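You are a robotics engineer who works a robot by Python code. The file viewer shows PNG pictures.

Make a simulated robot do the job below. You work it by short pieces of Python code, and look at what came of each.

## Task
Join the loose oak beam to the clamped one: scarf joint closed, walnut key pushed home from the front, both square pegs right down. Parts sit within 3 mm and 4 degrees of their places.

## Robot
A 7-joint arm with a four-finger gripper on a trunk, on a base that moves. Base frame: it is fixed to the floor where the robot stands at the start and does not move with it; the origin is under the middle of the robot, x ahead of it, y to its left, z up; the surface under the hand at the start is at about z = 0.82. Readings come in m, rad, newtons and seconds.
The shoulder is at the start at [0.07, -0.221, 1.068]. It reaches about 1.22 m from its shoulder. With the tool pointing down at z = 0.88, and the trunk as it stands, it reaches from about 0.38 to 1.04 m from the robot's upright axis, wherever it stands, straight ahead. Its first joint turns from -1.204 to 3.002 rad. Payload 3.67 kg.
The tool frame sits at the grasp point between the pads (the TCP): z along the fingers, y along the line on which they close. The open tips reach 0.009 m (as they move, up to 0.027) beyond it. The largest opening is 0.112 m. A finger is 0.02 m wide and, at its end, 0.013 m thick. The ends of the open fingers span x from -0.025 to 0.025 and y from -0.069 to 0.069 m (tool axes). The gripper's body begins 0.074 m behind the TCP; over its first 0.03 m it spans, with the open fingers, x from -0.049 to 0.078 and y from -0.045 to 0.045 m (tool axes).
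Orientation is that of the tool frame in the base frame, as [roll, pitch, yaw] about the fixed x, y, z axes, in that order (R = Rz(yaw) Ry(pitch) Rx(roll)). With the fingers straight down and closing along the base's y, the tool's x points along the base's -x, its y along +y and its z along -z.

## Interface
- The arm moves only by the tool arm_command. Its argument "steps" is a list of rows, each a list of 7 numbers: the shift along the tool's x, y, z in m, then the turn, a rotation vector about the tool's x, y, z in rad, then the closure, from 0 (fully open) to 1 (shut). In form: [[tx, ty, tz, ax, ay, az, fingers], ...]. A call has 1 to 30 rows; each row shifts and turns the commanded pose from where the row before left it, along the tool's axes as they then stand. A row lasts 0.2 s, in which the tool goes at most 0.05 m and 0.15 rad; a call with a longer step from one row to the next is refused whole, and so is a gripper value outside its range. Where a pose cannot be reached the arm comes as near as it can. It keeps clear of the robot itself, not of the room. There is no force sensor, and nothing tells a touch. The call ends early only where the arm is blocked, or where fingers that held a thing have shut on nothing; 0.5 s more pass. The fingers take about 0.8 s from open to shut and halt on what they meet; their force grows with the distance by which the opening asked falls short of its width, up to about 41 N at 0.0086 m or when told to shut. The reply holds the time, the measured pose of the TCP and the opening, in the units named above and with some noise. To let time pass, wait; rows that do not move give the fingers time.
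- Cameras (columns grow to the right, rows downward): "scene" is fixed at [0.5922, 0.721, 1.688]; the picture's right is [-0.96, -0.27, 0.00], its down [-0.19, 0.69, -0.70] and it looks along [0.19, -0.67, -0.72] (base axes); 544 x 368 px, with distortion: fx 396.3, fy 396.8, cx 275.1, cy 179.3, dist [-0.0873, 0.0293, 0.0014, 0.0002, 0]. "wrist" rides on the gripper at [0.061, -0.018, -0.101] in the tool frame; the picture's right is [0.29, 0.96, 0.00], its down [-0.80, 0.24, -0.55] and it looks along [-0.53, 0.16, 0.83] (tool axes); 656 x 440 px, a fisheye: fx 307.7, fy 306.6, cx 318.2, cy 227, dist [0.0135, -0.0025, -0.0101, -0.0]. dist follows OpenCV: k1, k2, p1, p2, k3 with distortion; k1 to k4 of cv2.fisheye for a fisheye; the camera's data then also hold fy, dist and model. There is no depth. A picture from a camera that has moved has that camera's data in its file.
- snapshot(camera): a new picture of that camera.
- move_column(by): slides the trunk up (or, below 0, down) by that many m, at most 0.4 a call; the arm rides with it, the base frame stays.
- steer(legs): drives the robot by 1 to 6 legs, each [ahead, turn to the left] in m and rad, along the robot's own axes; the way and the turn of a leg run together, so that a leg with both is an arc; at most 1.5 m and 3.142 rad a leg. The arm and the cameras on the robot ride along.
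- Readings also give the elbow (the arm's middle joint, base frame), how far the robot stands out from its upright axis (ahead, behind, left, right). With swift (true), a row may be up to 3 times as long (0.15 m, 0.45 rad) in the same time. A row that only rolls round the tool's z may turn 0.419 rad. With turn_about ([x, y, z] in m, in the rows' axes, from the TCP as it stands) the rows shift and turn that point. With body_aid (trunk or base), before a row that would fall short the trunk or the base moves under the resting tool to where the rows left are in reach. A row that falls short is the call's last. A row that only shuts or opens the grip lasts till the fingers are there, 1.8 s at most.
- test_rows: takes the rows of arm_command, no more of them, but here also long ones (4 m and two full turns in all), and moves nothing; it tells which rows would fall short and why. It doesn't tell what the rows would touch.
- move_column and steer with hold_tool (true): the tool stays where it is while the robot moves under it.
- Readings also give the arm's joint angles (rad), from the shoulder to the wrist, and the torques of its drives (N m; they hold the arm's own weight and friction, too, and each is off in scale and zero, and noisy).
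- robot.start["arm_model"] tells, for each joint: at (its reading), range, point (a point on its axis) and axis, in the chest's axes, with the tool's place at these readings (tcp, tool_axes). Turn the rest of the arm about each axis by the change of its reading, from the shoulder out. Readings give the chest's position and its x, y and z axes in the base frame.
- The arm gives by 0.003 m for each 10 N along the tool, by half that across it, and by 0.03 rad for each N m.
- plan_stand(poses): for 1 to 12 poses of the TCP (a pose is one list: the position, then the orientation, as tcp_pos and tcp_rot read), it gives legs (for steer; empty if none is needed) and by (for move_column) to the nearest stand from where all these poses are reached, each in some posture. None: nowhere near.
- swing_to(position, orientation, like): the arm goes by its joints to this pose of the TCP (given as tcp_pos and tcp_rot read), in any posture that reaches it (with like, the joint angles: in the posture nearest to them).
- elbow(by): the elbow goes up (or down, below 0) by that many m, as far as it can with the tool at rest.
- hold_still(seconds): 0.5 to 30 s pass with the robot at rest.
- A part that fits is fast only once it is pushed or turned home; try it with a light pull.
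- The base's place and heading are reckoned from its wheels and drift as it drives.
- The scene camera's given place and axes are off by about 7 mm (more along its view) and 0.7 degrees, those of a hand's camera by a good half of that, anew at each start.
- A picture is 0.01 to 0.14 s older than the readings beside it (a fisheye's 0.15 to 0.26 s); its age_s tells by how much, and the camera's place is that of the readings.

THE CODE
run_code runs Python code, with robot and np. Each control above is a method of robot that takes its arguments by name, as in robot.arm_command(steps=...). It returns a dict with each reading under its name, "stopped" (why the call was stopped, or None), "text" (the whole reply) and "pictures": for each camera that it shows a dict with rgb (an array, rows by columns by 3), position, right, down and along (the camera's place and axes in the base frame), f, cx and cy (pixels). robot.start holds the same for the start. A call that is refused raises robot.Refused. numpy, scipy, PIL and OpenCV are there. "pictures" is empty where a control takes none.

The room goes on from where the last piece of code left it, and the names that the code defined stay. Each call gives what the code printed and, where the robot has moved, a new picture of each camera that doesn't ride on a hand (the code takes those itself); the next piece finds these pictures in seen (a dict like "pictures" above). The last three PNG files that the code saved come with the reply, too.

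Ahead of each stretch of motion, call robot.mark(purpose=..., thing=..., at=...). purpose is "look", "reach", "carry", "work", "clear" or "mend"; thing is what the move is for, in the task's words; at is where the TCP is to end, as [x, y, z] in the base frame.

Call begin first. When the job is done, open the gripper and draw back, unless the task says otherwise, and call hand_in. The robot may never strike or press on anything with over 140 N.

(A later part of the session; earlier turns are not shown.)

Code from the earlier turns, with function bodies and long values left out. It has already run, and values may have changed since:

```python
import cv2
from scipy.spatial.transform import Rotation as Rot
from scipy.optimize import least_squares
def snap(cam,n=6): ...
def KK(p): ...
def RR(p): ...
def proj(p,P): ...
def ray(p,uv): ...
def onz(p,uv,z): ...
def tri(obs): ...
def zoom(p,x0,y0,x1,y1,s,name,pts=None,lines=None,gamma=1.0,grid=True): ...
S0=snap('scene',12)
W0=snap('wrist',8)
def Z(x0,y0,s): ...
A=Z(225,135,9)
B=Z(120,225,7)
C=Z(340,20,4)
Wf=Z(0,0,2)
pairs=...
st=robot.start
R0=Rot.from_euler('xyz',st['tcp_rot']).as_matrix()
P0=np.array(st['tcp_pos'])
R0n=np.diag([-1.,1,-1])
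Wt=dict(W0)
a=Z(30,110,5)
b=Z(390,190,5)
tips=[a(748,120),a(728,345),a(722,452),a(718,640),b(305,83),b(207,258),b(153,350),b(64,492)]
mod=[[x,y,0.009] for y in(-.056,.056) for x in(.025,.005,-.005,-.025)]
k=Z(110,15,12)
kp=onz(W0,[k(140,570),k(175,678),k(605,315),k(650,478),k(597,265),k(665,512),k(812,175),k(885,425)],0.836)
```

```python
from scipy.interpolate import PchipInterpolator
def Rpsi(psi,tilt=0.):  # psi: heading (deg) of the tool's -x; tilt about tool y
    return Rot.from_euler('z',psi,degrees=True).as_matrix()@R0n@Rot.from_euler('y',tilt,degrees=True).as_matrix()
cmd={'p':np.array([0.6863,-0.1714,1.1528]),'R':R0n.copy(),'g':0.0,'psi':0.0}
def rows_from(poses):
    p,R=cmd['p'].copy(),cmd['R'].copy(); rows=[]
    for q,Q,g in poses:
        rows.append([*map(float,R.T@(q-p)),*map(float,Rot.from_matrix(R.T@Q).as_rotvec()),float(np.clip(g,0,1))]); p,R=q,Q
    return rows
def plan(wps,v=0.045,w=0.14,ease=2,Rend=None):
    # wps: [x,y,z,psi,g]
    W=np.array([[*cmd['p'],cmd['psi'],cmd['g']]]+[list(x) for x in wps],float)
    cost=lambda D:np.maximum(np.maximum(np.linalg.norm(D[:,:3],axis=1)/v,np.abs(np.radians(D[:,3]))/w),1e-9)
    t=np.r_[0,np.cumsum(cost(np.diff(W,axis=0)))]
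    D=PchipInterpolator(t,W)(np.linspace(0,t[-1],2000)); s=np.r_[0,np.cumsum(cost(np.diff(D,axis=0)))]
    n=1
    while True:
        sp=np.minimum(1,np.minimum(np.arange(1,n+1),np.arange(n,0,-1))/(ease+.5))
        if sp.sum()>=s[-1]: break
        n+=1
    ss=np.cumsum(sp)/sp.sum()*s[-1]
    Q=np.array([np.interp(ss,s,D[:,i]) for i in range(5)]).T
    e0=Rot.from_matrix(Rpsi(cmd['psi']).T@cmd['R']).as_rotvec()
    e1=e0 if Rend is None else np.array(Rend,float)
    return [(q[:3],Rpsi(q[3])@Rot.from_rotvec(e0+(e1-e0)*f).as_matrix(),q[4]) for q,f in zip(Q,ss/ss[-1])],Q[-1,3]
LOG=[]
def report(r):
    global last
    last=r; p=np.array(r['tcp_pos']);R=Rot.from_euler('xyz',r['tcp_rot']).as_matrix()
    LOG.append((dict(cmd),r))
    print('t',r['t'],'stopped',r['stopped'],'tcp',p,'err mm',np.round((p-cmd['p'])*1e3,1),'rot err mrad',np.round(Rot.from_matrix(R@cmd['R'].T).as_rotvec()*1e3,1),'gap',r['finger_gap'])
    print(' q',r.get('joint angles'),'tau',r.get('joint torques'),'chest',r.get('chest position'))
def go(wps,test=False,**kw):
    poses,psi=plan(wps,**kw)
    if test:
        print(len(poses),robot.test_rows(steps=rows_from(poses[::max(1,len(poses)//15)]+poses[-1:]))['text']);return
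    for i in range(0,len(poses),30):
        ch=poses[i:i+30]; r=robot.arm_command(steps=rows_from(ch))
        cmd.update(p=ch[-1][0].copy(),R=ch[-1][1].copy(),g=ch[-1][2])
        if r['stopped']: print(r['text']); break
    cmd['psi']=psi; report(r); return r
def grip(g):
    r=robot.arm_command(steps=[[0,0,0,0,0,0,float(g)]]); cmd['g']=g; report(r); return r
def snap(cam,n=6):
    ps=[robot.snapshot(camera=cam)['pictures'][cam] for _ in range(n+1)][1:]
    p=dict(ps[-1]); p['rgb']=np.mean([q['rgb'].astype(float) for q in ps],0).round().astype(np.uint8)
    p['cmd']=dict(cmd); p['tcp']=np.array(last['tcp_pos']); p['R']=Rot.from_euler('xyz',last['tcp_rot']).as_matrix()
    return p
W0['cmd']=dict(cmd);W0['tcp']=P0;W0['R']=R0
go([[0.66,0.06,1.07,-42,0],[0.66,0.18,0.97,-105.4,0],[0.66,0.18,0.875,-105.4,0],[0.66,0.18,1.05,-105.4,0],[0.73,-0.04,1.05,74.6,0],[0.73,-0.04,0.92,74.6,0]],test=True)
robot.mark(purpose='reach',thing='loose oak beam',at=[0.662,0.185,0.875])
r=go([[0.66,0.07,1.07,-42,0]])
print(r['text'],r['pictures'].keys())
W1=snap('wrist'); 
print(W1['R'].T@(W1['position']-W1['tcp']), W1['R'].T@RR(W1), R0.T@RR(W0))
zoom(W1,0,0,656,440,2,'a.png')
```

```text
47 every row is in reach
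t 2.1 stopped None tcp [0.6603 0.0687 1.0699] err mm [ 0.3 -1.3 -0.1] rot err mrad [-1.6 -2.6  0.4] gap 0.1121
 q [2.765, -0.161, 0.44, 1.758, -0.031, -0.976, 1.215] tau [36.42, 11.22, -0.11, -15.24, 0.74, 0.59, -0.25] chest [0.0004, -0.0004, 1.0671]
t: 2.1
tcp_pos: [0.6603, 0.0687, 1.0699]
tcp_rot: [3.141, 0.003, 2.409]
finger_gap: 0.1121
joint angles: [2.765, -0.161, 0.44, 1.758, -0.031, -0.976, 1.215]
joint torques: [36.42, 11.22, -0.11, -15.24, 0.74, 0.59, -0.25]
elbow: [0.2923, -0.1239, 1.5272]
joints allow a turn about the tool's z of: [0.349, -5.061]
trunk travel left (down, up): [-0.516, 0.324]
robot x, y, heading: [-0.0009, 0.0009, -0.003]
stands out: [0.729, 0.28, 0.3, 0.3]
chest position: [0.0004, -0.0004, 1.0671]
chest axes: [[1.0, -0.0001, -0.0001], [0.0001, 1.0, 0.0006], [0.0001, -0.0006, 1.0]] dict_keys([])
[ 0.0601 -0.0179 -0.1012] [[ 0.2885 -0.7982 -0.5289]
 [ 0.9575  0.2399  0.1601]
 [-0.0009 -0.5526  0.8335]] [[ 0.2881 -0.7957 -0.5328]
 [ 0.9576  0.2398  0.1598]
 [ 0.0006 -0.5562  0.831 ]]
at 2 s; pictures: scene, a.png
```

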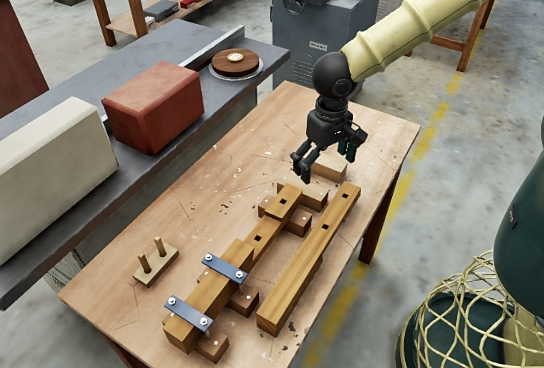

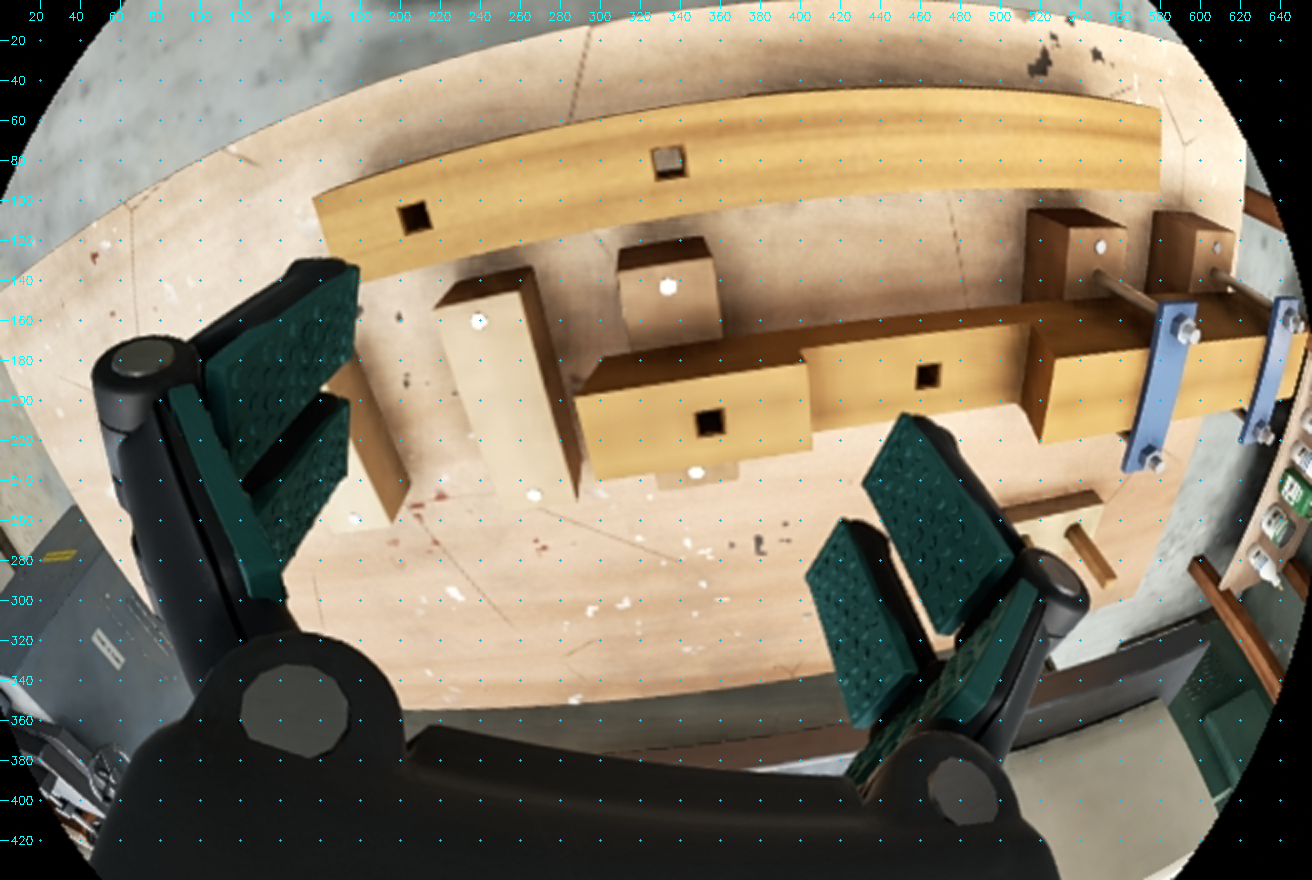

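```python
go([[0.66,0.18,0.97,-105.4,0],[0.66,0.18,0.875,-105.4,0]],test=True)
for a in(0.5,1.1,1.6,2.0): print(a,robot.test_rows(steps=[[0,0,0,0,0,a,0]])['text'])
zoom(W1,270,110,430,250,8,'a.png',gamma=0.6)
zoom(W1,440,40,656,300,5,'b.png',gamma=0.6)
zoom(W1,140,60,360,280,5,'c.png',gamma=0.8)
```

```text
12 every row is in reach
0.5 every row is in reach
1.1 every row is in reach
1.6 every row is in reach
2.0 would fall short: row 1 (row 1: the arm would meet the robot's body; short by 0.0 m and 0.087 rad; another posture of the arm reaches the last pose; with body_aid the robot looks for a place from which the rows are in reach)
at 2 s; pictures: scene, a.png, b.png, c.png
```

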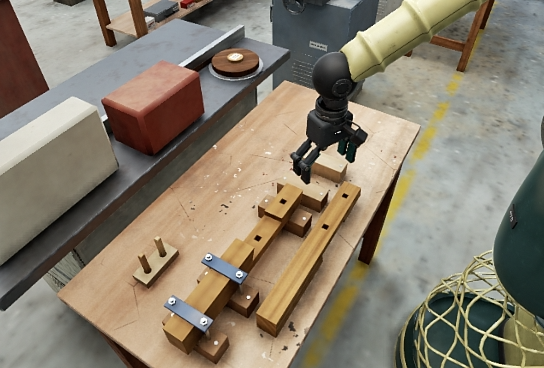

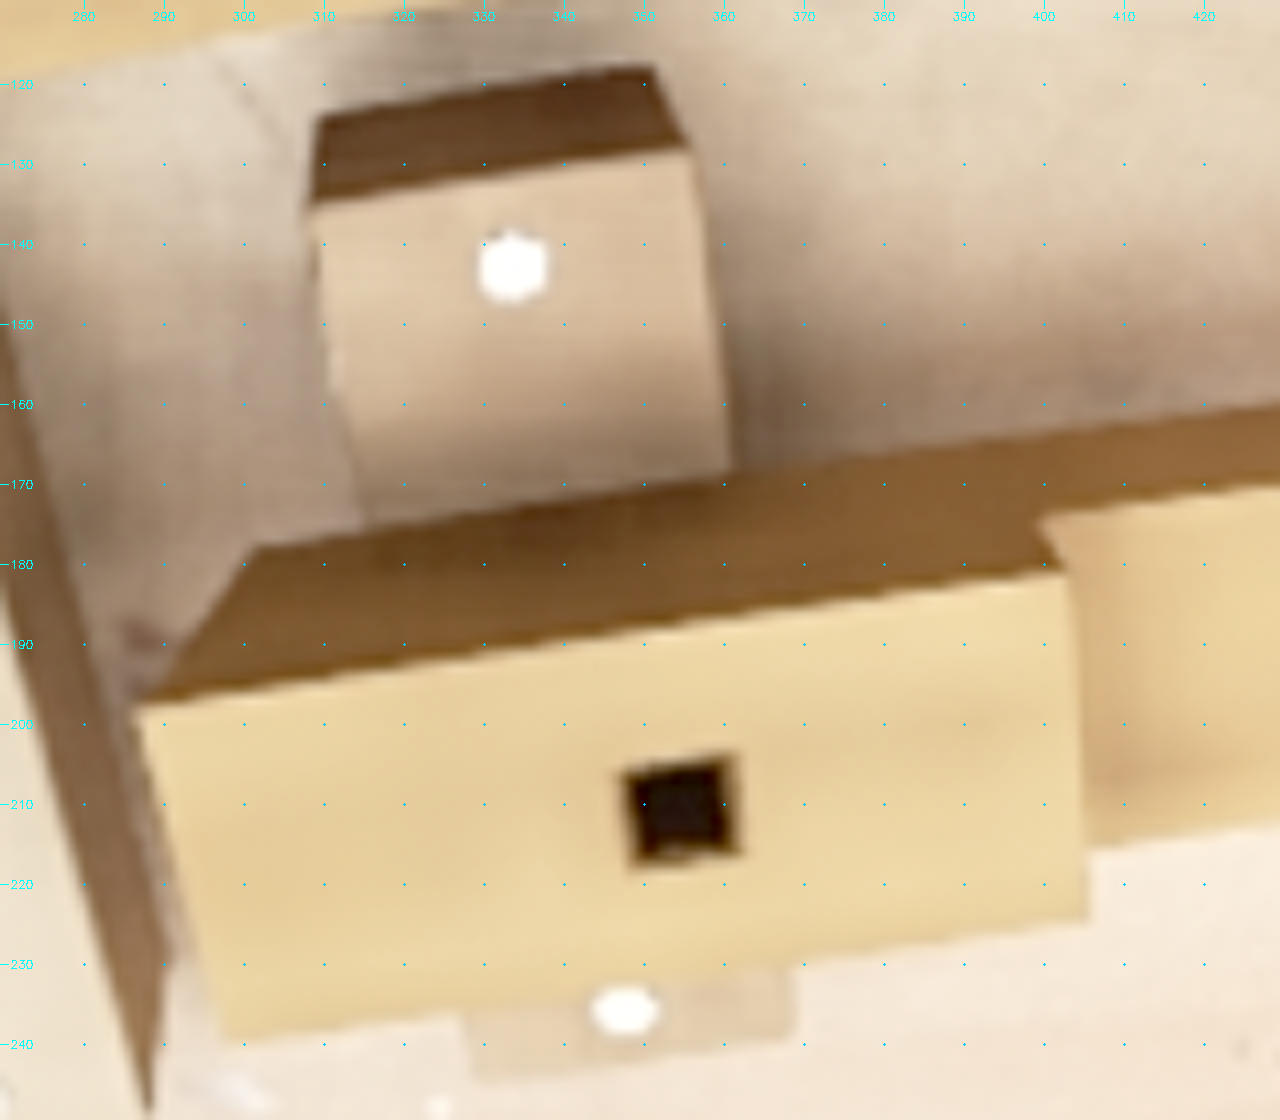

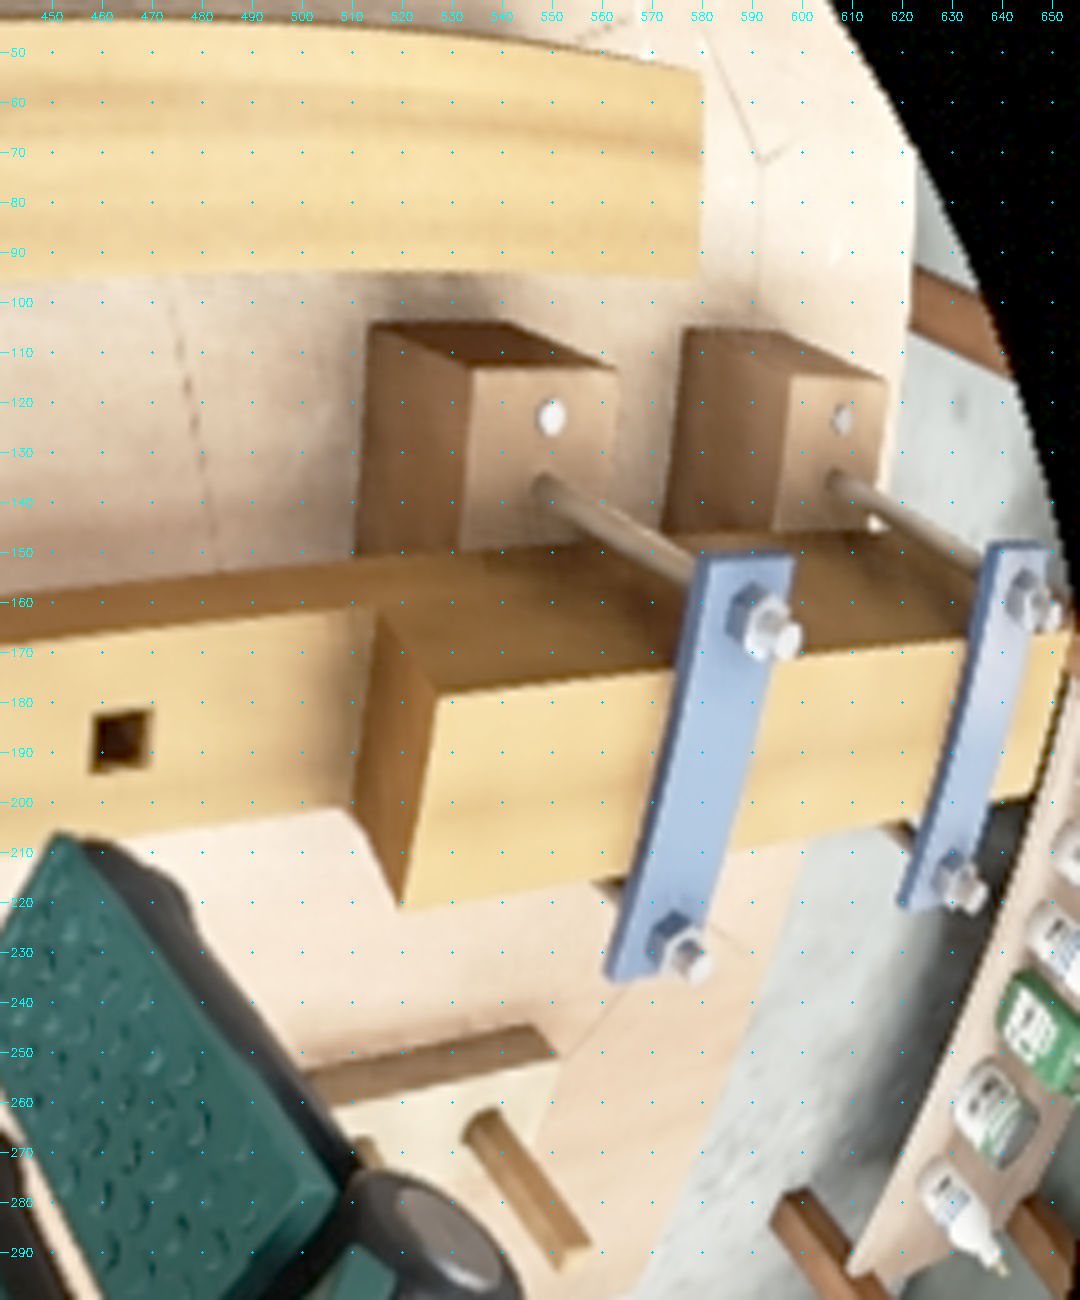

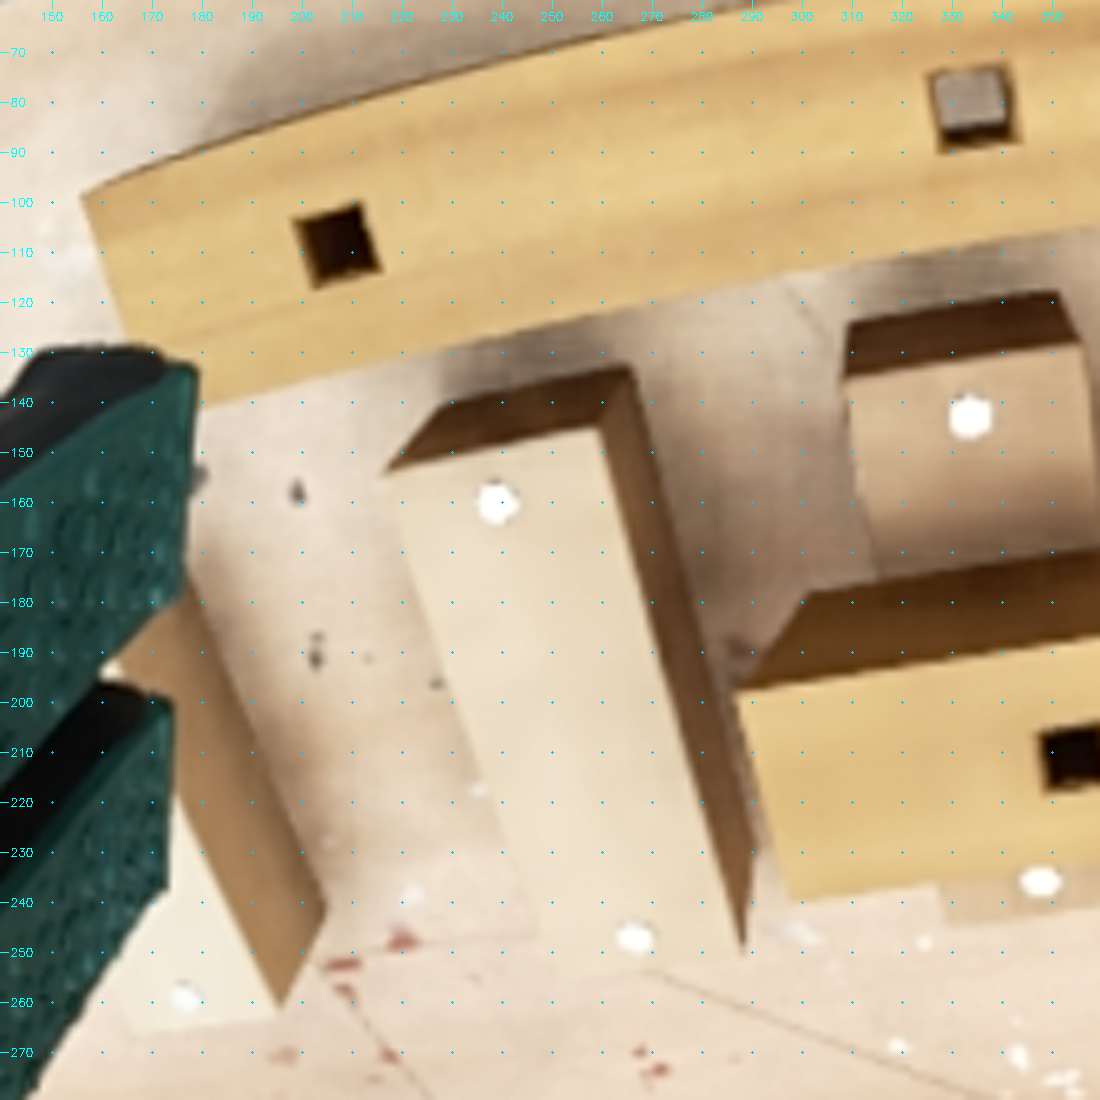

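```python
par=dict(ox=0.755,oy=0.065,yaw=74.6,zt=0.82,hb=0.045,bl=0.07,bw=0.025,b1=-0.24,b2=-0.115,b3=-0.01,b4=0.25,b5=0.37,bs=0.058,
 w=0.025,H=0.06,hi=0.036,lo=0.024,snt=-0.065,snb=-0.053,sst=0.05,ssb=0.185,sstp=0.173,send=0.41,h2=0.12,hh=0.0075,
 lx=0.606,ly=-0.02,lyaw=74.6,lend=0.405,lnt=-0.065,lnb=-0.053,lh2=0.12,lst=0.05,lsb=0.185,lstp=0.173,lhh=0.0075)
def frame(x,y,yaw):
    u=np.array([np.cos(np.radians(yaw)),np.sin(np.radians(yaw)),0]); n=np.array([u[1],-u[0],0]); return np.array([x,y,0]),u,n
def env(P):
    e=dict(P)
    o,u,n=frame(P['ox'],P['oy'],P['yaw']); o2,u2,n2=frame(P['lx'],P['ly'],P['lyaw'])
    e['F']=lambda s,t,z:o+u*s+n*t+np.array([0,0,P['zt']+P['hb']+z])
    e['L']=lambda s,t,z:o2+u2*s+n2*t+np.array([0,0,P['zt']+P['H']-z])
    return e
views={'S0':S0,'W0':W0,'W1':W1}
a1=Z(270,110,8);b1=Z(440,40,5);c1=Z(140,60,5)
obs=[]
nm={'scr_far_front':'F(b1,-bs,.001)','scr_far_back':'F(b1,bs,.001)','scr_2_front':'F(b2,-bs,.001)','scr_2_back':'F(b2,bs,.001)','scr_3_front':'F(b3,-bs,.001)','scr_3_back':'F(b3,bs,.001)','scr_4_front':'F(b4,-bs,.001)',
'Lhole1':'L(0,0,0)','Lhole2':'L(lh2,0,0)','Fhole2':'F(h2,0,lo)','Lend_back':'L(lend,w,0)','Lend_front':'L(lend,-w,0)','Fnose_front':'F(snt,-w,hi)','Fnose_back':'F(snt,w,hi)','Fsh_front':'F(sstp,-w,H)','Lnose_front':'L(lnb,-w,0)','Lnose_back':'L(lnb,w,0)'}
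for k,e in nm.items(): obs+= [('S0',e,pairs[k][0]),('W0',e,pairs[k][1])]
obs+=[('S0',e,uv) for e,uv in [('F(0,0,hi)',A(523,598)),('F(sst,-w,hi)',A(511,750)),('F(sst,w,hi)',A(355,680)),('F(sst,-w,lo)',A(510,786)),('F(ssb,-w,lo)',A(254,1130)),('F(sstp,w,H)',A(104,929)),
 ('F(send,-w,H)',B(437,816)),('F(send,w,H)',B(298,722)),('F(send,-w,0)',B(480,908)),('L(lend,-w,H)',B(1091,789)),('L(lend,w,H)',B(960,710)),('F(b5,-bs,.001)',B(672,825)),
 ('F(b3+bw,-bl,0)',A(703,829)),('F(b3+bw,-bl,-hb)',A(697,927)),('F(b2+bw,-bl,0)',A(862,600)),('F(b2+bw,-bl,-hb)',A(852,701)),('F(b1+bw,-bl,0)',A(1042,338)),('F(b1+bw,bl,0)',A(667,187)),('F(b1+bw,bl,-hb)',A(663,290)),('F(b4+bw,-bl,-hb)',B(893,654)),('F(b4+bw,-bl,0)',B(888,586)),('F(b5+bw,-bl,-hb)',B(671,975)),
 ('L(lstp,-w,H)',A(881,1133)),('L(lst,-w,hi)',A(1072,785)),('L(lnt,-w,hi)',A(1222,540))]]
obs+=[('W0',e,uv) for e,uv in [('L(lnt,-w,hi)',C(322,75)),('L(lnt,w,hi)',C(237,190)),('F(b3-bw,-bl,-hb)',C(470,479)),('F(b3-bw,bl,-hb)',C(256,742)),('F(b3-bw,bl,0)',C(282,799)),('F(b3-bw,-bl,0)',C(521,518)),('F(b2-bw,-bl,-hb)',C(277,324)),('F(b2-bw,bl,0)',C(73,671)),('F(b4-bw,-bl,-hb)',C(793,787)),('F(ssb,-w,lo)',C(769,908))]]
obs+=[('W1',e,uv) for e,uv in [('F(b3,-bs,.001)',a1(513,267)),('F(b3,bs,.001)',a1(625,1010)),('F(0,0,hi)',a1(680,812)),('F(snt,-w,hi)',a1(134,706)),('F(snt,w,hi)',a1(225,1044)),('F(snb,-w,0)',a1(254,547)),('F(sst,-w,hi)',a1(1068,572)),('F(sst,-w,lo)',a1(1038,519)),('F(sst,w,hi)',a1(1091,919)),
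 ('F(-hh,-hh,hi)',a1(619,770)),('F(hh,-hh,hi)',a1(735,753)),('F(hh,hh,hi)',a1(742,855)),('F(-hh,hh,hi)',a1(630,872)),
 ('F(b3-bw,-bl,-hb)',a1(317,116)),('F(b3+bw,-bl,-hb)',a1(653,64)),('F(b3-bw,-bl,0)',a1(309,205)),('F(b3+bw,-bl,0)',a1(690,149)),
 ('F(h2,0,lo)',b1(120,741)),('F(ssb,-w,lo)',b1(378,607)),('F(sstp,-w,H)',b1(439,696)),('F(sstp,w,H)',b1(402,911)),('F(b4,-bs,.001)',b1(552,416)),('F(b5,-bs,.001)',b1(842,418)),('F(b4-bw,-bl,-hb)',b1(369,324)),('F(b4-bw,-bl,0)',b1(473,369)),('F(b5-bw,-bl,-hb)',b1(685,327)),('L(lend,-w,0)',b1(702,73)),('L(lend,w,0)',b1(700,277)),
 ('L(0,0,0)',c1(337,245)),('L(lh2,0,0)',c1(973,107)),('L(lnb,-w,0)',c1(80,195)),('F(b2,-bs,.001)',c1(497,503)),('F(b2,bs,.001)',c1(635,938)),('F(b1,bs,.001)',c1(186,997)),('F(b2+bw,-bl,0)',c1(598,428)),('F(b2-bw,-bl,0)',c1(383,472)),('F(b2+bw,-bl,-hb)',c1(632,365)),('F(b1+bw,bl,0)',c1(281,1010)),
 ('L(lh2-lhh,-lhh,0)',c1(927,72)),('L(lh2+lhh,-lhh,0)',c1(1008,61)),('L(lh2+lhh,lhh,0)',c1(1019,142)),('L(lh2-lhh,lhh,0)',c1(939,154))]]
for c in 'SW':
    for i in range(6): par[f'{c}c{i}']=0.
def corr(p,P=None,name=None):
    P=P or par; c='W' if p['model']=='fisheye' else 'S'
    x=np.array([P[f'{c}c{i}'] for i in range(6)])
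    if name and f'{name}n0' in P: x=x+np.array([P[f'{name}n{i}'] for i in range(6)])
    R=RR(p); q=dict(p); q['position']=p['position']+R@x[:3]; R2=R@Rot.from_rotvec(x[3:]).as_matrix()
    q['right'],q['down'],q['along']=R2.T; return q
_cc={}
def ev(e,E):
    if e not in _cc: _cc[e]=compile(e,'e','eval')
    return eval(_cc[e],E)
def prior(k):
    if k[:2]=='Sc': return [.007,.007,.012,.012,.012,.012][int(k[2])]
    if k[:2]=='Wc': return [.004,.004,.007,.007,.007,.007][int(k[2])]
    if k[0]=='W' and k[-2]=='n': return .0003 if int(k[-1])<3 else .0007
edgeobs=[]
def fit(show=True):
    for v in views:
        if v[0]=='W':
            for i in range(6): par.setdefault(f'{v}n{i}',0.)
    ks=list(par); x0=np.array([par[k] for k in ks])
    def res(x):
        P=dict(zip(ks,x));E=env(P);out=[]
        cs={v:corr(views[v],P,v) for v in views}
        for v in views:
            o=[q for q in obs if q[0]==v]
            if o: out.append(((proj(cs[v],[ev(q[1],E) for q in o])-np.array([q[2] for q in o]))/0.4).ravel())
        Rs={v:RR(cs[v]) for v in cs}
        for v,ea,eb,d,wt in edgeobs:
            c=cs[v];nn=np.cross(ev(ea,E)-c['position'],ev(eb,E)-c['position']);nn/=np.linalg.norm(nn)
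            out.append(d@(Rs[v].T@nn)*c['f']*wt)
        out.append([P[k]/prior(k) if prior(k) else (P[k]-x0[i])/(20 if 'yaw' in k else 0.03) for i,k in enumerate(ks)])
        return np.concatenate(out)
    s=least_squares(res,x0,loss='soft_l1',f_scale=1.5,x_scale=[1 if 'yaw' in k else .01 for k in ks],max_nfev=30)
    par.update(zip(ks,s.x)); sd=np.sqrt(np.diag(np.linalg.inv(s.jac.T@s.jac)))
    print('rms',np.sqrt(np.mean(s.fun**2)))
    if show: print(', '.join(f'{k}={par[k]*(1 if "yaw" in k else 1e3):.2f}({d*(1 if "yaw" in k else 1e3):.2f})' for k,d in zip(ks,sd)))
    E=env(par)
    for v,e,uv in obs:
        d=proj(corr(views[v],par,v),ev(e,E))[0]-uv
        if np.abs(d).max()>0.9: print(v,e,d)
fit()
print('cam in tool',W1['R'].T@(corr(W1)['position']-W1['tcp']))
print(proj(corr(Wt),mod)-tips); print(onz(corr(Wt),tips,0.009))
```

```text
rms 0.8081451220995582
ox=759.96(1.97), oy=66.71(1.59), yaw=74.87(0.29), zt=825.18(5.66), hb=47.81(0.57), bl=68.39(0.57), bw=24.00(0.24), b1=-236.63(1.86), b2=-108.31(0.90), b3=-9.77(0.28), b4=247.35(2.22), b5=366.30(3.29), bs=57.29(0.49), w=24.36(0.23), H=68.01(0.72), hi=42.48(0.50), lo=27.13(0.55), snt=-61.08(0.62), snb=-49.23(0.61), sst=48.85(0.55), ssb=179.92(1.73), sstp=169.18(1.53), send=414.65(3.64), h2=118.21(1.13), hh=7.03(0.18), lx=612.59(3.08), ly=-16.31(2.06), lyaw=74.96(0.29), lend=395.20(3.41), lnt=-60.09(0.67), lnb=-49.02(0.58), lh2=118.28(1.02), lst=48.89(1.54), lsb=185.00(30.00), lstp=168.02(1.92), lhh=7.24(0.16), Sc0=-2.70(4.58), Sc1=-2.73(4.37), Sc2=24.04(9.88), Sc3=-4.66(2.93), Sc4=-5.44(4.03), Sc5=-8.73(4.71), Wc0=4.38(2.19), Wc1=3.04(3.52), Wc2=4.20(5.56), Wc3=3.61(2.11), Wc4=3.28(3.05), Wc5=-0.12(4.42), W0n0=0.04(0.30), W0n1=0.13(0.31), W0n2=-0.22(0.34), W0n3=-0.16(0.70), W0n4=0.09(0.68), W0n5=1.54(1.30), W1n0=-0.02(0.30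), W1n1=-0.11(0.31), W1n2=0.23(0.35), W1n3=0.19(0.71), W1n4=-0.05(0.68), W1n5=-1.55(1.30)
W0 F(b1,bs,.001) [ 0.0329 -0.9101]
W0 L(lend,w,0) [-0.6299  1.0148]
S0 F(snt,-w,hi) [ 0.3296 -0.9579]
S0 F(ssb,-w,lo) [-0.8834  0.98  ]
W1 F(sst,w,hi) [-1.1497  0.0573]
W1 F(b1+bw,bl,0) [-0.0895  1.3817]
cam in tool [ 0.0567 -0.0123 -0.0994]
[[ -0.5326 -25.701 ]
 [ -1.8624 -22.524 ]
 [ -2.315  -21.9263]
 [ -3.2874 -20.0436]
 [  2.1472 -20.648 ]
 [  0.709  -16.9872]
 [  1.425  -17.7552]
 [  0.2995 -14.4412]]
[[ 0.0149 -0.0544  0.009 ]
 [-0.0048 -0.0544  0.009 ]
 [-0.0153 -0.0543  0.009 ]
 [-0.0359 -0.0541  0.009 ]
 [ 0.0159  0.06    0.009 ]
 [-0.0034  0.0603  0.009 ]
 [-0.0146  0.0604  0.009 ]
 [-0.0341  0.0605  0.009 ]]
at 2 s; pictures: none, as the robot has not moved
```

```python
E=env(par); g=E['L'](0.208,0,0.015); print(g)
robot.mark(purpose='reach',thing='loose oak beam',at=g.tolist())
r=go([[g[0],g[1],0.96,par['lyaw']-180,0.2]])
W2=snap('wrist'); S2=snap('scene')
print(W2['R'].T@(W2['position']-W2['tcp']), W2['R'].T@RR(W2))
for W in(W0,W1,W2): print(W['cmd']['R'].T@(W['position']-W['cmd']['p']), Rot.from_matrix((W['cmd']['R'].T@RR(W))@RR(Wt).T).as_rotvec())
def prof(f,pre=''):
    N=dict(nt='snt',nb='snb',st='sst',sb='ssb',sp='sstp',en='send') if f=='F' else dict(nt='lnt',nb='lnb',st='lst',sb='lsb',sp='lstp',en='lend')
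    return [(N['nb'],'0'),(N['nt'],'hi'),(N['st'],'hi'),(N['st'],'lo'),(N['sb'],'lo'),(N['sp'],'H'),(N['en'],'H'),(N['en'],'0')]
def beam_edges(f):
    pr=prof(f);out=[]
    for i,(s,z) in enumerate(pr):
        s2,z2=pr[(i+1)%8]
        out+=[(f'{f}({s},{t},{z})',f'{f}({s2},{t},{z2})') for t in('w','-w')]+[(f'{f}({s},w,{z})',f'{f}({s},-w,{z})')]
    hs=[('0','hi','hh'),('h2','lo','hh')] if f=='F' else [('0','0','lhh'),('lh2','0','lhh')]
    for s,z,h in hs:
        c=[f'{f}({s}{a}{h},{b}{h},{z})' for a,b in('--','-+','++','+-')]; out+=[(c[i],c[(i+1)%4]) for i in range(4)]
    return out
def lines(ed): E=env(par); return [(ev(a,E),ev(b,E)) for a,b in ed]
zoom(W2,0,0,656,440,2,'a.png')
zoom(corr(W2),0,0,656,440,2,'b.png',lines=lines(beam_edges('F')+beam_edges('L')))
```

```text
[0.6665 0.1846 0.8782]
t 5.6 stopped None tcp [0.6651 0.1848 0.9615] err mm [-1.4  0.2  1.5] rot err mrad [0.2 0.6 2.6] gap 0.0903
 q [2.517, -0.204, 0.637, 1.656, -0.281, -0.885, 2.644] tau [42.64, 16.15, 3.1, -13.78, 0.55, 0.2, -0.22] chest [0.0004, 0.0003, 1.0676]
[ 0.0612 -0.0165 -0.0999] [[ 0.2889 -0.7969 -0.5306]
 [ 0.9574  0.2419  0.158 ]
 [ 0.0024 -0.5536  0.8328]]
[ 0.0599 -0.0202 -0.099 ] [0. 0. 0.]
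[ 0.0593 -0.0188 -0.1009] [-0.0002 -0.0004 -0.0002]
[ 0.061  -0.0181 -0.1014] [ 0.0038  0.0005 -0.0028]
at 6 s; pictures: scene, a.png, b.png
```

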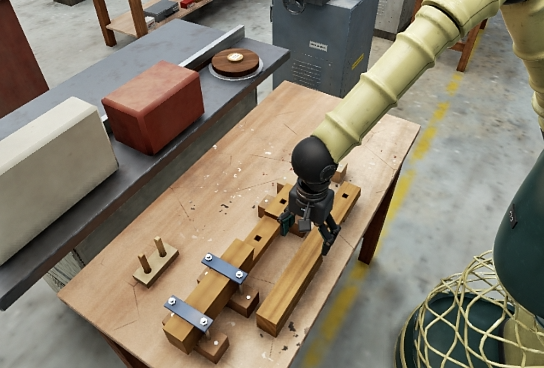

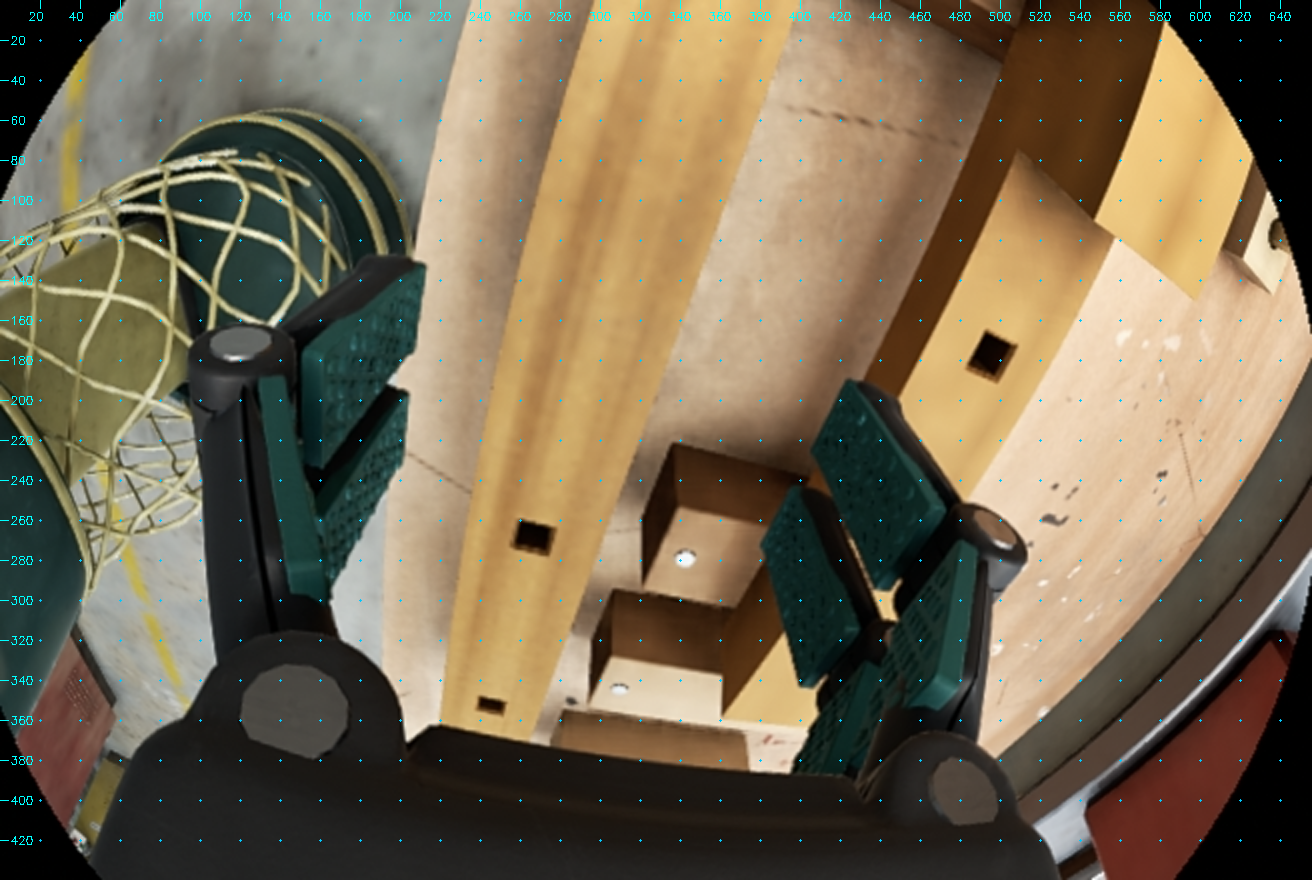

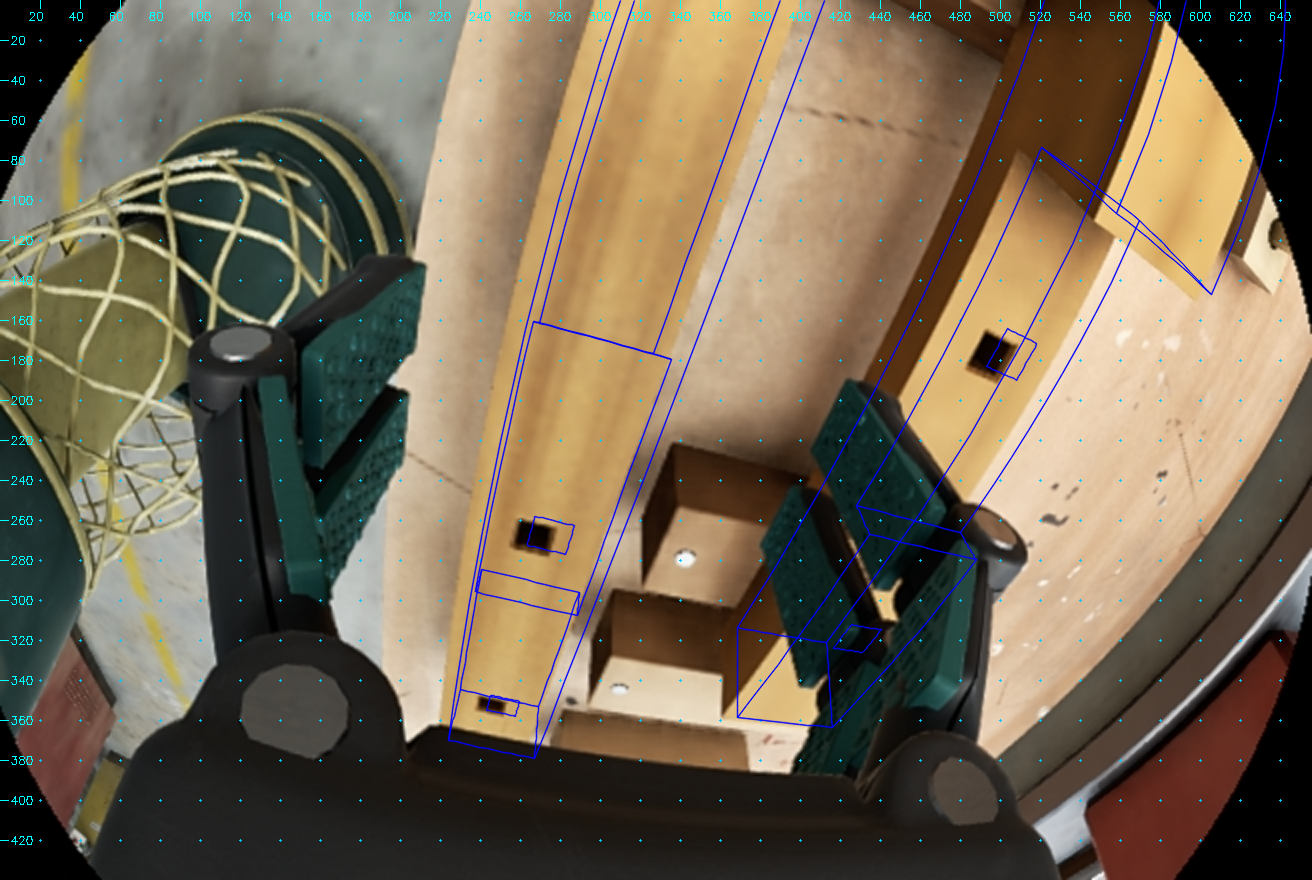

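```python
from scipy.ndimage import map_coordinates
am=st['arm_model']
def FK(r):
    q=np.array(r['joint angles'])-am['at']; p=np.array(am['tcp']);R=np.array(am['tool_axes']).T
    for i in range(6,-1,-1):
        ax=np.array(am['axis'][i]);M=Rot.from_rotvec(ax/np.linalg.norm(ax)*q[i]).as_matrix();o=np.array(am['point'][i]);p=o+M@(p-o);R=M@R
    Cc=np.array(r['chest axes']).T; return np.array(r['chest position'])+Cc@p,Cc@R
for c,r in LOG:
    p,R=FK(r); print('fk-cmd',(p-c['p'])*1e3,Rot.from_matrix(R@c['R'].T).as_rotvec()*1e3)
CT=np.array([0.061,-0.018,-0.101]); CR=Rot.from_matrix([W['R'].T@RR(W) for W in(W0,W1,W2)]+[W['cmd']['R'].T@RR(W) for W in(W0,W1,W2)]).mean().as_matrix()
def fuse(W,usecmd=True):
    W.setdefault('raw',(W['position'].copy(),RR(W)))
    Rc=W['raw'][1]@CR.T; pc=W['raw'][0]-Rc@CT
    R=Rot.from_matrix([Rc,W['R']]+([W['cmd']['R']] if usecmd else [])).mean().as_matrix(); p=np.mean([pc,W['tcp']]+([W['cmd']['p']] if usecmd else []),0)
    W['tp'],W['tR']=p,R; W['position']=p+R@CT; W['right'],W['down'],W['along']=(R@CR).T; return W
for W in(W0,W1,W2): fuse(W)
Wt['right'],Wt['down'],Wt['along']=CR.T
def prior(k):
    if k[:2]=='Sc': return [.007,.007,.012,.012,.012,.012][int(k[2])]
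    if k[:2]=='Wc': return [.004,.004,.007,.007,.007,.007][int(k[2])]
    if k[0]=='W' and k[-2]=='n': return .0007 if int(k[-1])<3 else .0015
    if k=='tipd': return .003
views['W2']=W2; views['T']=Wt
obs+=[('W2',e,Wf(*uv)) for e,uv in[('L(lh2,0,0)',(533.5,537)),('L(0,0,0)',(491,705)),('F(h2,0,lo)',(992,356)),('F(b3,-bs,.001)',(685,558)),('F(b2,-bs,.001)',(620,688.5)),('F(ssb,-w,lo)',(1018,149)),('F(sstp,-w,H)',(1094,220)),('F(sstp,w,H)',(1196,301)),('F(snt,-w,hi)',(722,716)),('F(b3+bw,-bl,-hb)',(674,442)),('F(b2+bw,-bl,-hb)',(612,589))]]
fit()
print('cam in tool',corr(Wt)['position']); print(onz(corr(Wt),tips,0.009))
def boxes(P,skipL=False):
    E=env(P);g=lambda s:ev(s,E);out=[]
    for f,(nt,nb,s_,sb,sp,en) in(('F',('snt','snb','sst','ssb','sstp','send')),('L',('lnt','lnb','lst','lsb','lstp','lend'))):
        if f=='L' and skipL: continue
        for poly in([(nb,'0'),(nt,'hi'),(s_,'hi'),(s_,'0')],[(s_,'0'),(s_,'lo'),(en,'lo'),(en,'0')],[(sb,'lo'),(sp,'H'),(en,'H'),(en,'lo')]):
            out.append([g(f'{f}({s},{t},{z})') for s,z in poly for t in('w','-w')])
    for b in('b1','b2','b3','b4','b5'): out.append([g(f'F({b}{a}bw,{t}bl,{z})') for a in'+-' for t in'+-' for z in('0','-hb')])
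    for b in('b4','b5'): out.append([g(f'F({b}{a}.02,{t}.06,{z})') for a in'+-' for t in'+-' for z in('H-.002','H+.012')])
    from scipy.spatial import ConvexHull
    return [ConvexHull(np.array(x)).equations for x in out]
def visible(c,X,bx):
    D=c-X;vis=np.ones(len(X),bool)
    for eq in bx:
        a=X@eq[:,:3].T+eq[:,3]+0.0002;b=D@eq[:,:3].T
        with np.errstate(all='ignore'): t=-a/b
        t0=np.max(np.where(b<0,t,0),1);t1=np.min(np.where(b>0,t,1),1); vis&=~(np.maximum(t0,0)<t1)
    return vis
def box_edges(b):
    out=[]
    for z in('0','-hb'):
        c=[f'F({b}{a}bw,{t}bl,{z})' for a,t in('--','-+','++','+-')];out+=[(c[i],c[(i+1)%4]) for i in range(4)]
    return out+[(f'F({b}{a}bw,{t}bl,0)',f'F({b}{a}bw,{t}bl,-hb)') for a in'+-' for t in'+-']
def gmask(p):
    im=cv2.GaussianBlur(p['rgb'].astype(float),(0,0),1); m=((im[...,0]<im[...,1]+3)&(im.max(2)<170)).astype(np.uint8)
    m=cv2.morphologyEx(m,cv2.MORPH_OPEN,np.ones((3,3))); return cv2.dilate(m,np.ones((11,11)))>0
def find_edge(c,a,b,bx=None,rng=2.0,step=3,thr=7,mask=None,end=2.5):
    X=np.linspace(a,b,400);uv=proj(c,X);L=np.r_[0,np.cumsum(np.linalg.norm(np.diff(uv,axis=0),axis=1))]
    if L[-1]<2*end+.5: return np.zeros((0,2)),np.zeros(0)
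    idx=np.clip(np.searchsorted(L,np.linspace(end,L[-1]-end,max(1,int((L[-1]-2*end)/step)+1))),1,398)
    ok=(uv[idx,0]>5)&(uv[idx,1]>5)&(uv[idx,0]<c['rgb'].shape[1]-6)&(uv[idx,1]<c['rgb'].shape[0]-6)
    if bx is not None: ok&=visible(c['position'],X[idx],bx)
    out=[];offs=[];ts=np.arange(-rng-.5,rng+.51,0.1)
    if 'spl' not in c:
        from scipy.ndimage import spline_filter
        c['spl']=[spline_filter(cv2.GaussianBlur(255*(c['rgb'][...,k]/255.)**1.5,(0,0),0.6)) for k in range(3)]
    for i in idx[ok]:
        if mask is not None and mask[int(uv[i,1]),int(uv[i,0])]: continue
        t=uv[i+1]-uv[i-1];t/=np.linalg.norm(t);n=np.array([-t[1],t[0]]);q=uv[i]+ts[:,None]*n
        I=np.mean([[map_coordinates(s,[q[:,1]+j*t[1],q[:,0]+j*t[0]],order=3,prefilter=False) for s in c['spl']] for j in(-1,0,1)],0)
        G=np.linalg.norm(I[:,10:]-I[:,:-10],axis=0)/1.7;j=G.argmax()
        if 0<j<len(G)-1 and G[j]>thr: out.append(uv[i]+ts[j+5]*n);offs.append(ts[j+5])
    return np.array(out).reshape(-1,2),np.array(offs)
def add_edges(v,ed,skipL=False,rng=2.0,bx=None):
    global edgeobs
    edgeobs=[e for e in edgeobs if e[0]!=v];E=env(par);c=corr(views[v],par,v);bx=bx or boxes(par,skipL);m=gmask(c);allp=[]
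    vp=[]
    for ea,eb in ed:
        X=np.linspace(ev(ea,E),ev(eb,E),300);vp.append(proj(c,X)[visible(c['position'],X,bx)])
    from scipy.spatial import cKDTree
    for i,(ea,eb) in enumerate(ed):
        uv,_=find_edge(c,ev(ea,E),ev(eb,E),bx,mask=m,rng=rng)
        if len(uv):
            d,_=cKDTree(np.vstack(vp[:i]+vp[i+1:])).query(uv);uv=uv[d>2.4]
        if len(uv): edgeobs.append((v,ea,eb,ray(c,uv)@RR(c),1/0.3/np.sqrt(max(1,len(uv)/4))));allp+=list(uv)
    return np.array(allp)
EDF=beam_edges('F')+sum([box_edges(f'b{i}') for i in range(1,6)],[]);EDL=beam_edges('L')
for it in range(2):
    for v in('S0','W0','W1','W2'): print(v,len(add_edges(v,EDF+EDL)))
    fit(it==1)
print('cam in tool',corr(Wt)['position']); print(onz(corr(Wt),tips,0.009))
zoom(corr(W2,par,'W2'),0,0,656,440,2,'b.png',lines=lines(EDF+EDL))
zoom(corr(S0),150,135,375,368,6,'a.png',lines=lines(EDF+EDL))
```

```text
fk-cmd [ 0.5205 -1.0575  0.0625] [-2.8113 -2.2227  1.47  ]
fk-cmd [0.1569 0.7842 1.688 ] [0.5388 0.7615 3.0848]
rms 0.8134592890993568
ox=754.19(0.82), oy=69.12(0.81), yaw=74.83(0.27), zt=824.46(5.09), hb=48.65(0.41), bl=69.27(0.38), bw=24.20(0.19), b1=-239.60(1.17), b2=-109.82(0.59), b3=-10.05(0.26), b4=249.67(1.45), b5=369.70(2.17), bs=58.02(0.32), w=24.65(0.16), H=69.26(0.51), hi=42.66(0.38), lo=26.55(0.40), snt=-61.60(0.46), snb=-49.87(0.53), sst=49.36(0.43), ssb=182.05(1.09), sstp=170.36(0.99), send=418.82(2.36), h2=119.86(0.74), hh=7.10(0.18), lx=604.95(1.33), ly=-14.70(1.25), lyaw=74.89(0.27), lend=399.00(2.16), lnt=-61.11(0.59), lnb=-49.73(0.49), lh2=119.66(0.68), lst=49.43(1.51), lsb=185.00(30.00), lstp=169.26(1.56), lhh=7.32(0.15), Sc0=0.02(3.94), Sc1=-2.37(4.01), Sc2=10.86(6.22), Sc3=-5.97(2.76), Sc4=-3.34(3.80), Sc5=-9.61(4.37), Wc0=4.46(1.41), Wc1=-0.78(2.84), Wc2=-2.48(4.24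), Wc3=4.32(1.98), Wc4=1.81(2.86), Wc5=-0.27(4.05), W0n0=0.34(0.71), W0n1=0.31(0.67), W0n2=-0.42(0.70), W0n3=-0.12(1.35), W0n4=0.25(1.30), W0n5=3.24(1.68), W1n0=-0.45(0.65), W1n1=-0.03(0.57), W1n2=0.11(0.52), W1n3=0.97(1.43), W1n4=-0.66(1.31), W1n5=-1.12(1.35), W2n0=0.21(0.69), W2n1=-0.31(0.68), W2n2=0.27(0.65), W2n3=-0.60(1.41), W2n4=0.48(1.44), W2n5=-0.93(1.40)
W0 L(lend,w,0) [-0.6156  0.9021]
S0 F(ssb,-w,lo) [-0.9826  1.3362]
W0 F(b3-bw,bl,0) [0.38   0.9406]
W1 F(sst,w,hi) [-1.1778  0.0741]
W1 F(b4-bw,-bl,0) [0.9191 0.4595]
W1 F(b1+bw,bl,0) [-0.137   1.4451]
W2 F(b2+bw,-bl,-hb) [ 1.0639 -0.7403]
cam in tool [ 0.0642 -0.0143 -0.1026]
[[ 0.0202 -0.0581  0.009 ]
 [-0.0002 -0.058   0.009 ]
 [-0.011  -0.058   0.009 ]
 [-0.0323 -0.0577  0.009 ]
 [ 0.0213  0.06    0.009 ]
 [ 0.0015  0.0602  0.009 ]
 [-0.0101  0.0603  0.009 ]
 [-0.0302  0.0604  0.009 ]]
S0 433
W0 502
W1 814
W2 713
rms 0.5533850894661969
S0 F(snt,-w,hi) [ 0.3022 -0.9347]
W0 F(sstp,-w,H) [ 0.588 -0.947]
S0 F(ssb,-w,lo) [-0.9944  1.3574]
W0 F(ssb,-w,lo) [ 0.39   -1.0918]
W1 F(sst,w,hi) [-0.9167  0.3883]
W1 F(b2-bw,-bl,0) [-1.0011  0.4646]
W1 F(b1+bw,bl,0) [-0.1516  1.3097]
W2 F(snt,-w,hi) [-0.8619  1.0433]
W2 F(b2+bw,-bl,-hb) [ 0.5477 -1.3353]
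S0 445
W0 505
W1 813
W2 695
rms 0.5551634815217326
ox=754.28(0.73), oy=69.58(0.72), yaw=74.82(0.25), zt=825.40(4.92), hb=49.08(0.24), bl=69.25(0.30), bw=24.37(0.11), b1=-239.75(1.04), b2=-109.99(0.49), b3=-10.28(0.14), b4=248.54(1.11), b5=368.05(1.66), bs=57.79(0.29), w=24.79(0.11), H=69.92(0.33), hi=43.31(0.22), lo=27.17(0.16), snt=-61.83(0.31), snb=-49.77(0.39), sst=49.32(0.28), ssb=181.32(0.82), sstp=169.52(0.76), send=417.76(1.88), h2=119.17(0.55), hh=7.40(0.06), lx=605.35(1.16), ly=-14.19(1.14), lyaw=74.84(0.25), lend=398.08(1.76), lnt=-61.18(0.34), lnb=-49.60(0.26), lh2=119.52(0.53), lst=48.80(1.37), lsb=185.00(30.00), lstp=168.21(1.45), lhh=7.41(0.05), Sc0=1.31(3.29), Sc1=-1.12(3.50), Sc2=13.26(5.45), Sc3=-3.91(1.27), Sc4=-4.29(3.21), Sc5=-7.75(3.42), Wc0=5.03(1.26), Wc1=-0.42(2.75), Wc2=-3.19(4.16), Wc3=3.15(1.14), Wc4=1.88(2.57), Wc5=1.06(3.77), W0n0=0.27(0.67), W0n1=0.24(0.63), W0n2=-0.32(0.64), W0n3=0.21(1.17), W0n4=0.21(1.11), W0n5=3.86(1.39), W1n0=-0.34(0.58), W1n1=0.04(0.54), W1n2=-0.03(0.48), W1n3=0.98(1.17), W1n4=-1.45(1.14), W1n5=-2.21(1.31), W2n0=0.18(0.68), W2n1=-0.30(0.66), W2n2=0.32(0.65), W2n3=-1.07(1.16), W2n4=1.26(1.19), W2n5=-0.32(1.25)
S0 F(snt,-w,hi) [ 0.2968 -0.9335]
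W0 F(sstp,-w,H) [ 0.5827 -0.9402]
S0 F(ssb,-w,lo) [-1.0059  1.372 ]
W0 F(ssb,-w,lo) [ 0.3868 -1.0834]
W1 F(sst,w,hi) [-0.9499  0.4111]
W1 F(b2-bw,-bl,0) [-0.9998  0.4556]
W1 F(b1+bw,bl,0) [-0.1434  1.3168]
W2 F(snt,-w,hi) [-0.8798  1.0467]
W2 F(b2+bw,-bl,-hb) [ 0.539  -1.3469]
cam in tool [ 0.0645 -0.0138 -0.1034]
[[ 0.0201 -0.0578  0.009 ]
 [-0.0005 -0.0577  0.009 ]
 [-0.0113 -0.0577  0.009 ]
 [-0.0328 -0.0575  0.009 ]
 [ 0.021   0.0612  0.009 ]
 [ 0.001   0.0614  0.009 ]
 [-0.0107  0.0615  0.009 ]
 [-0.0309  0.0616  0.009 ]]
at 6 s; pictures: b.png, a.png
```

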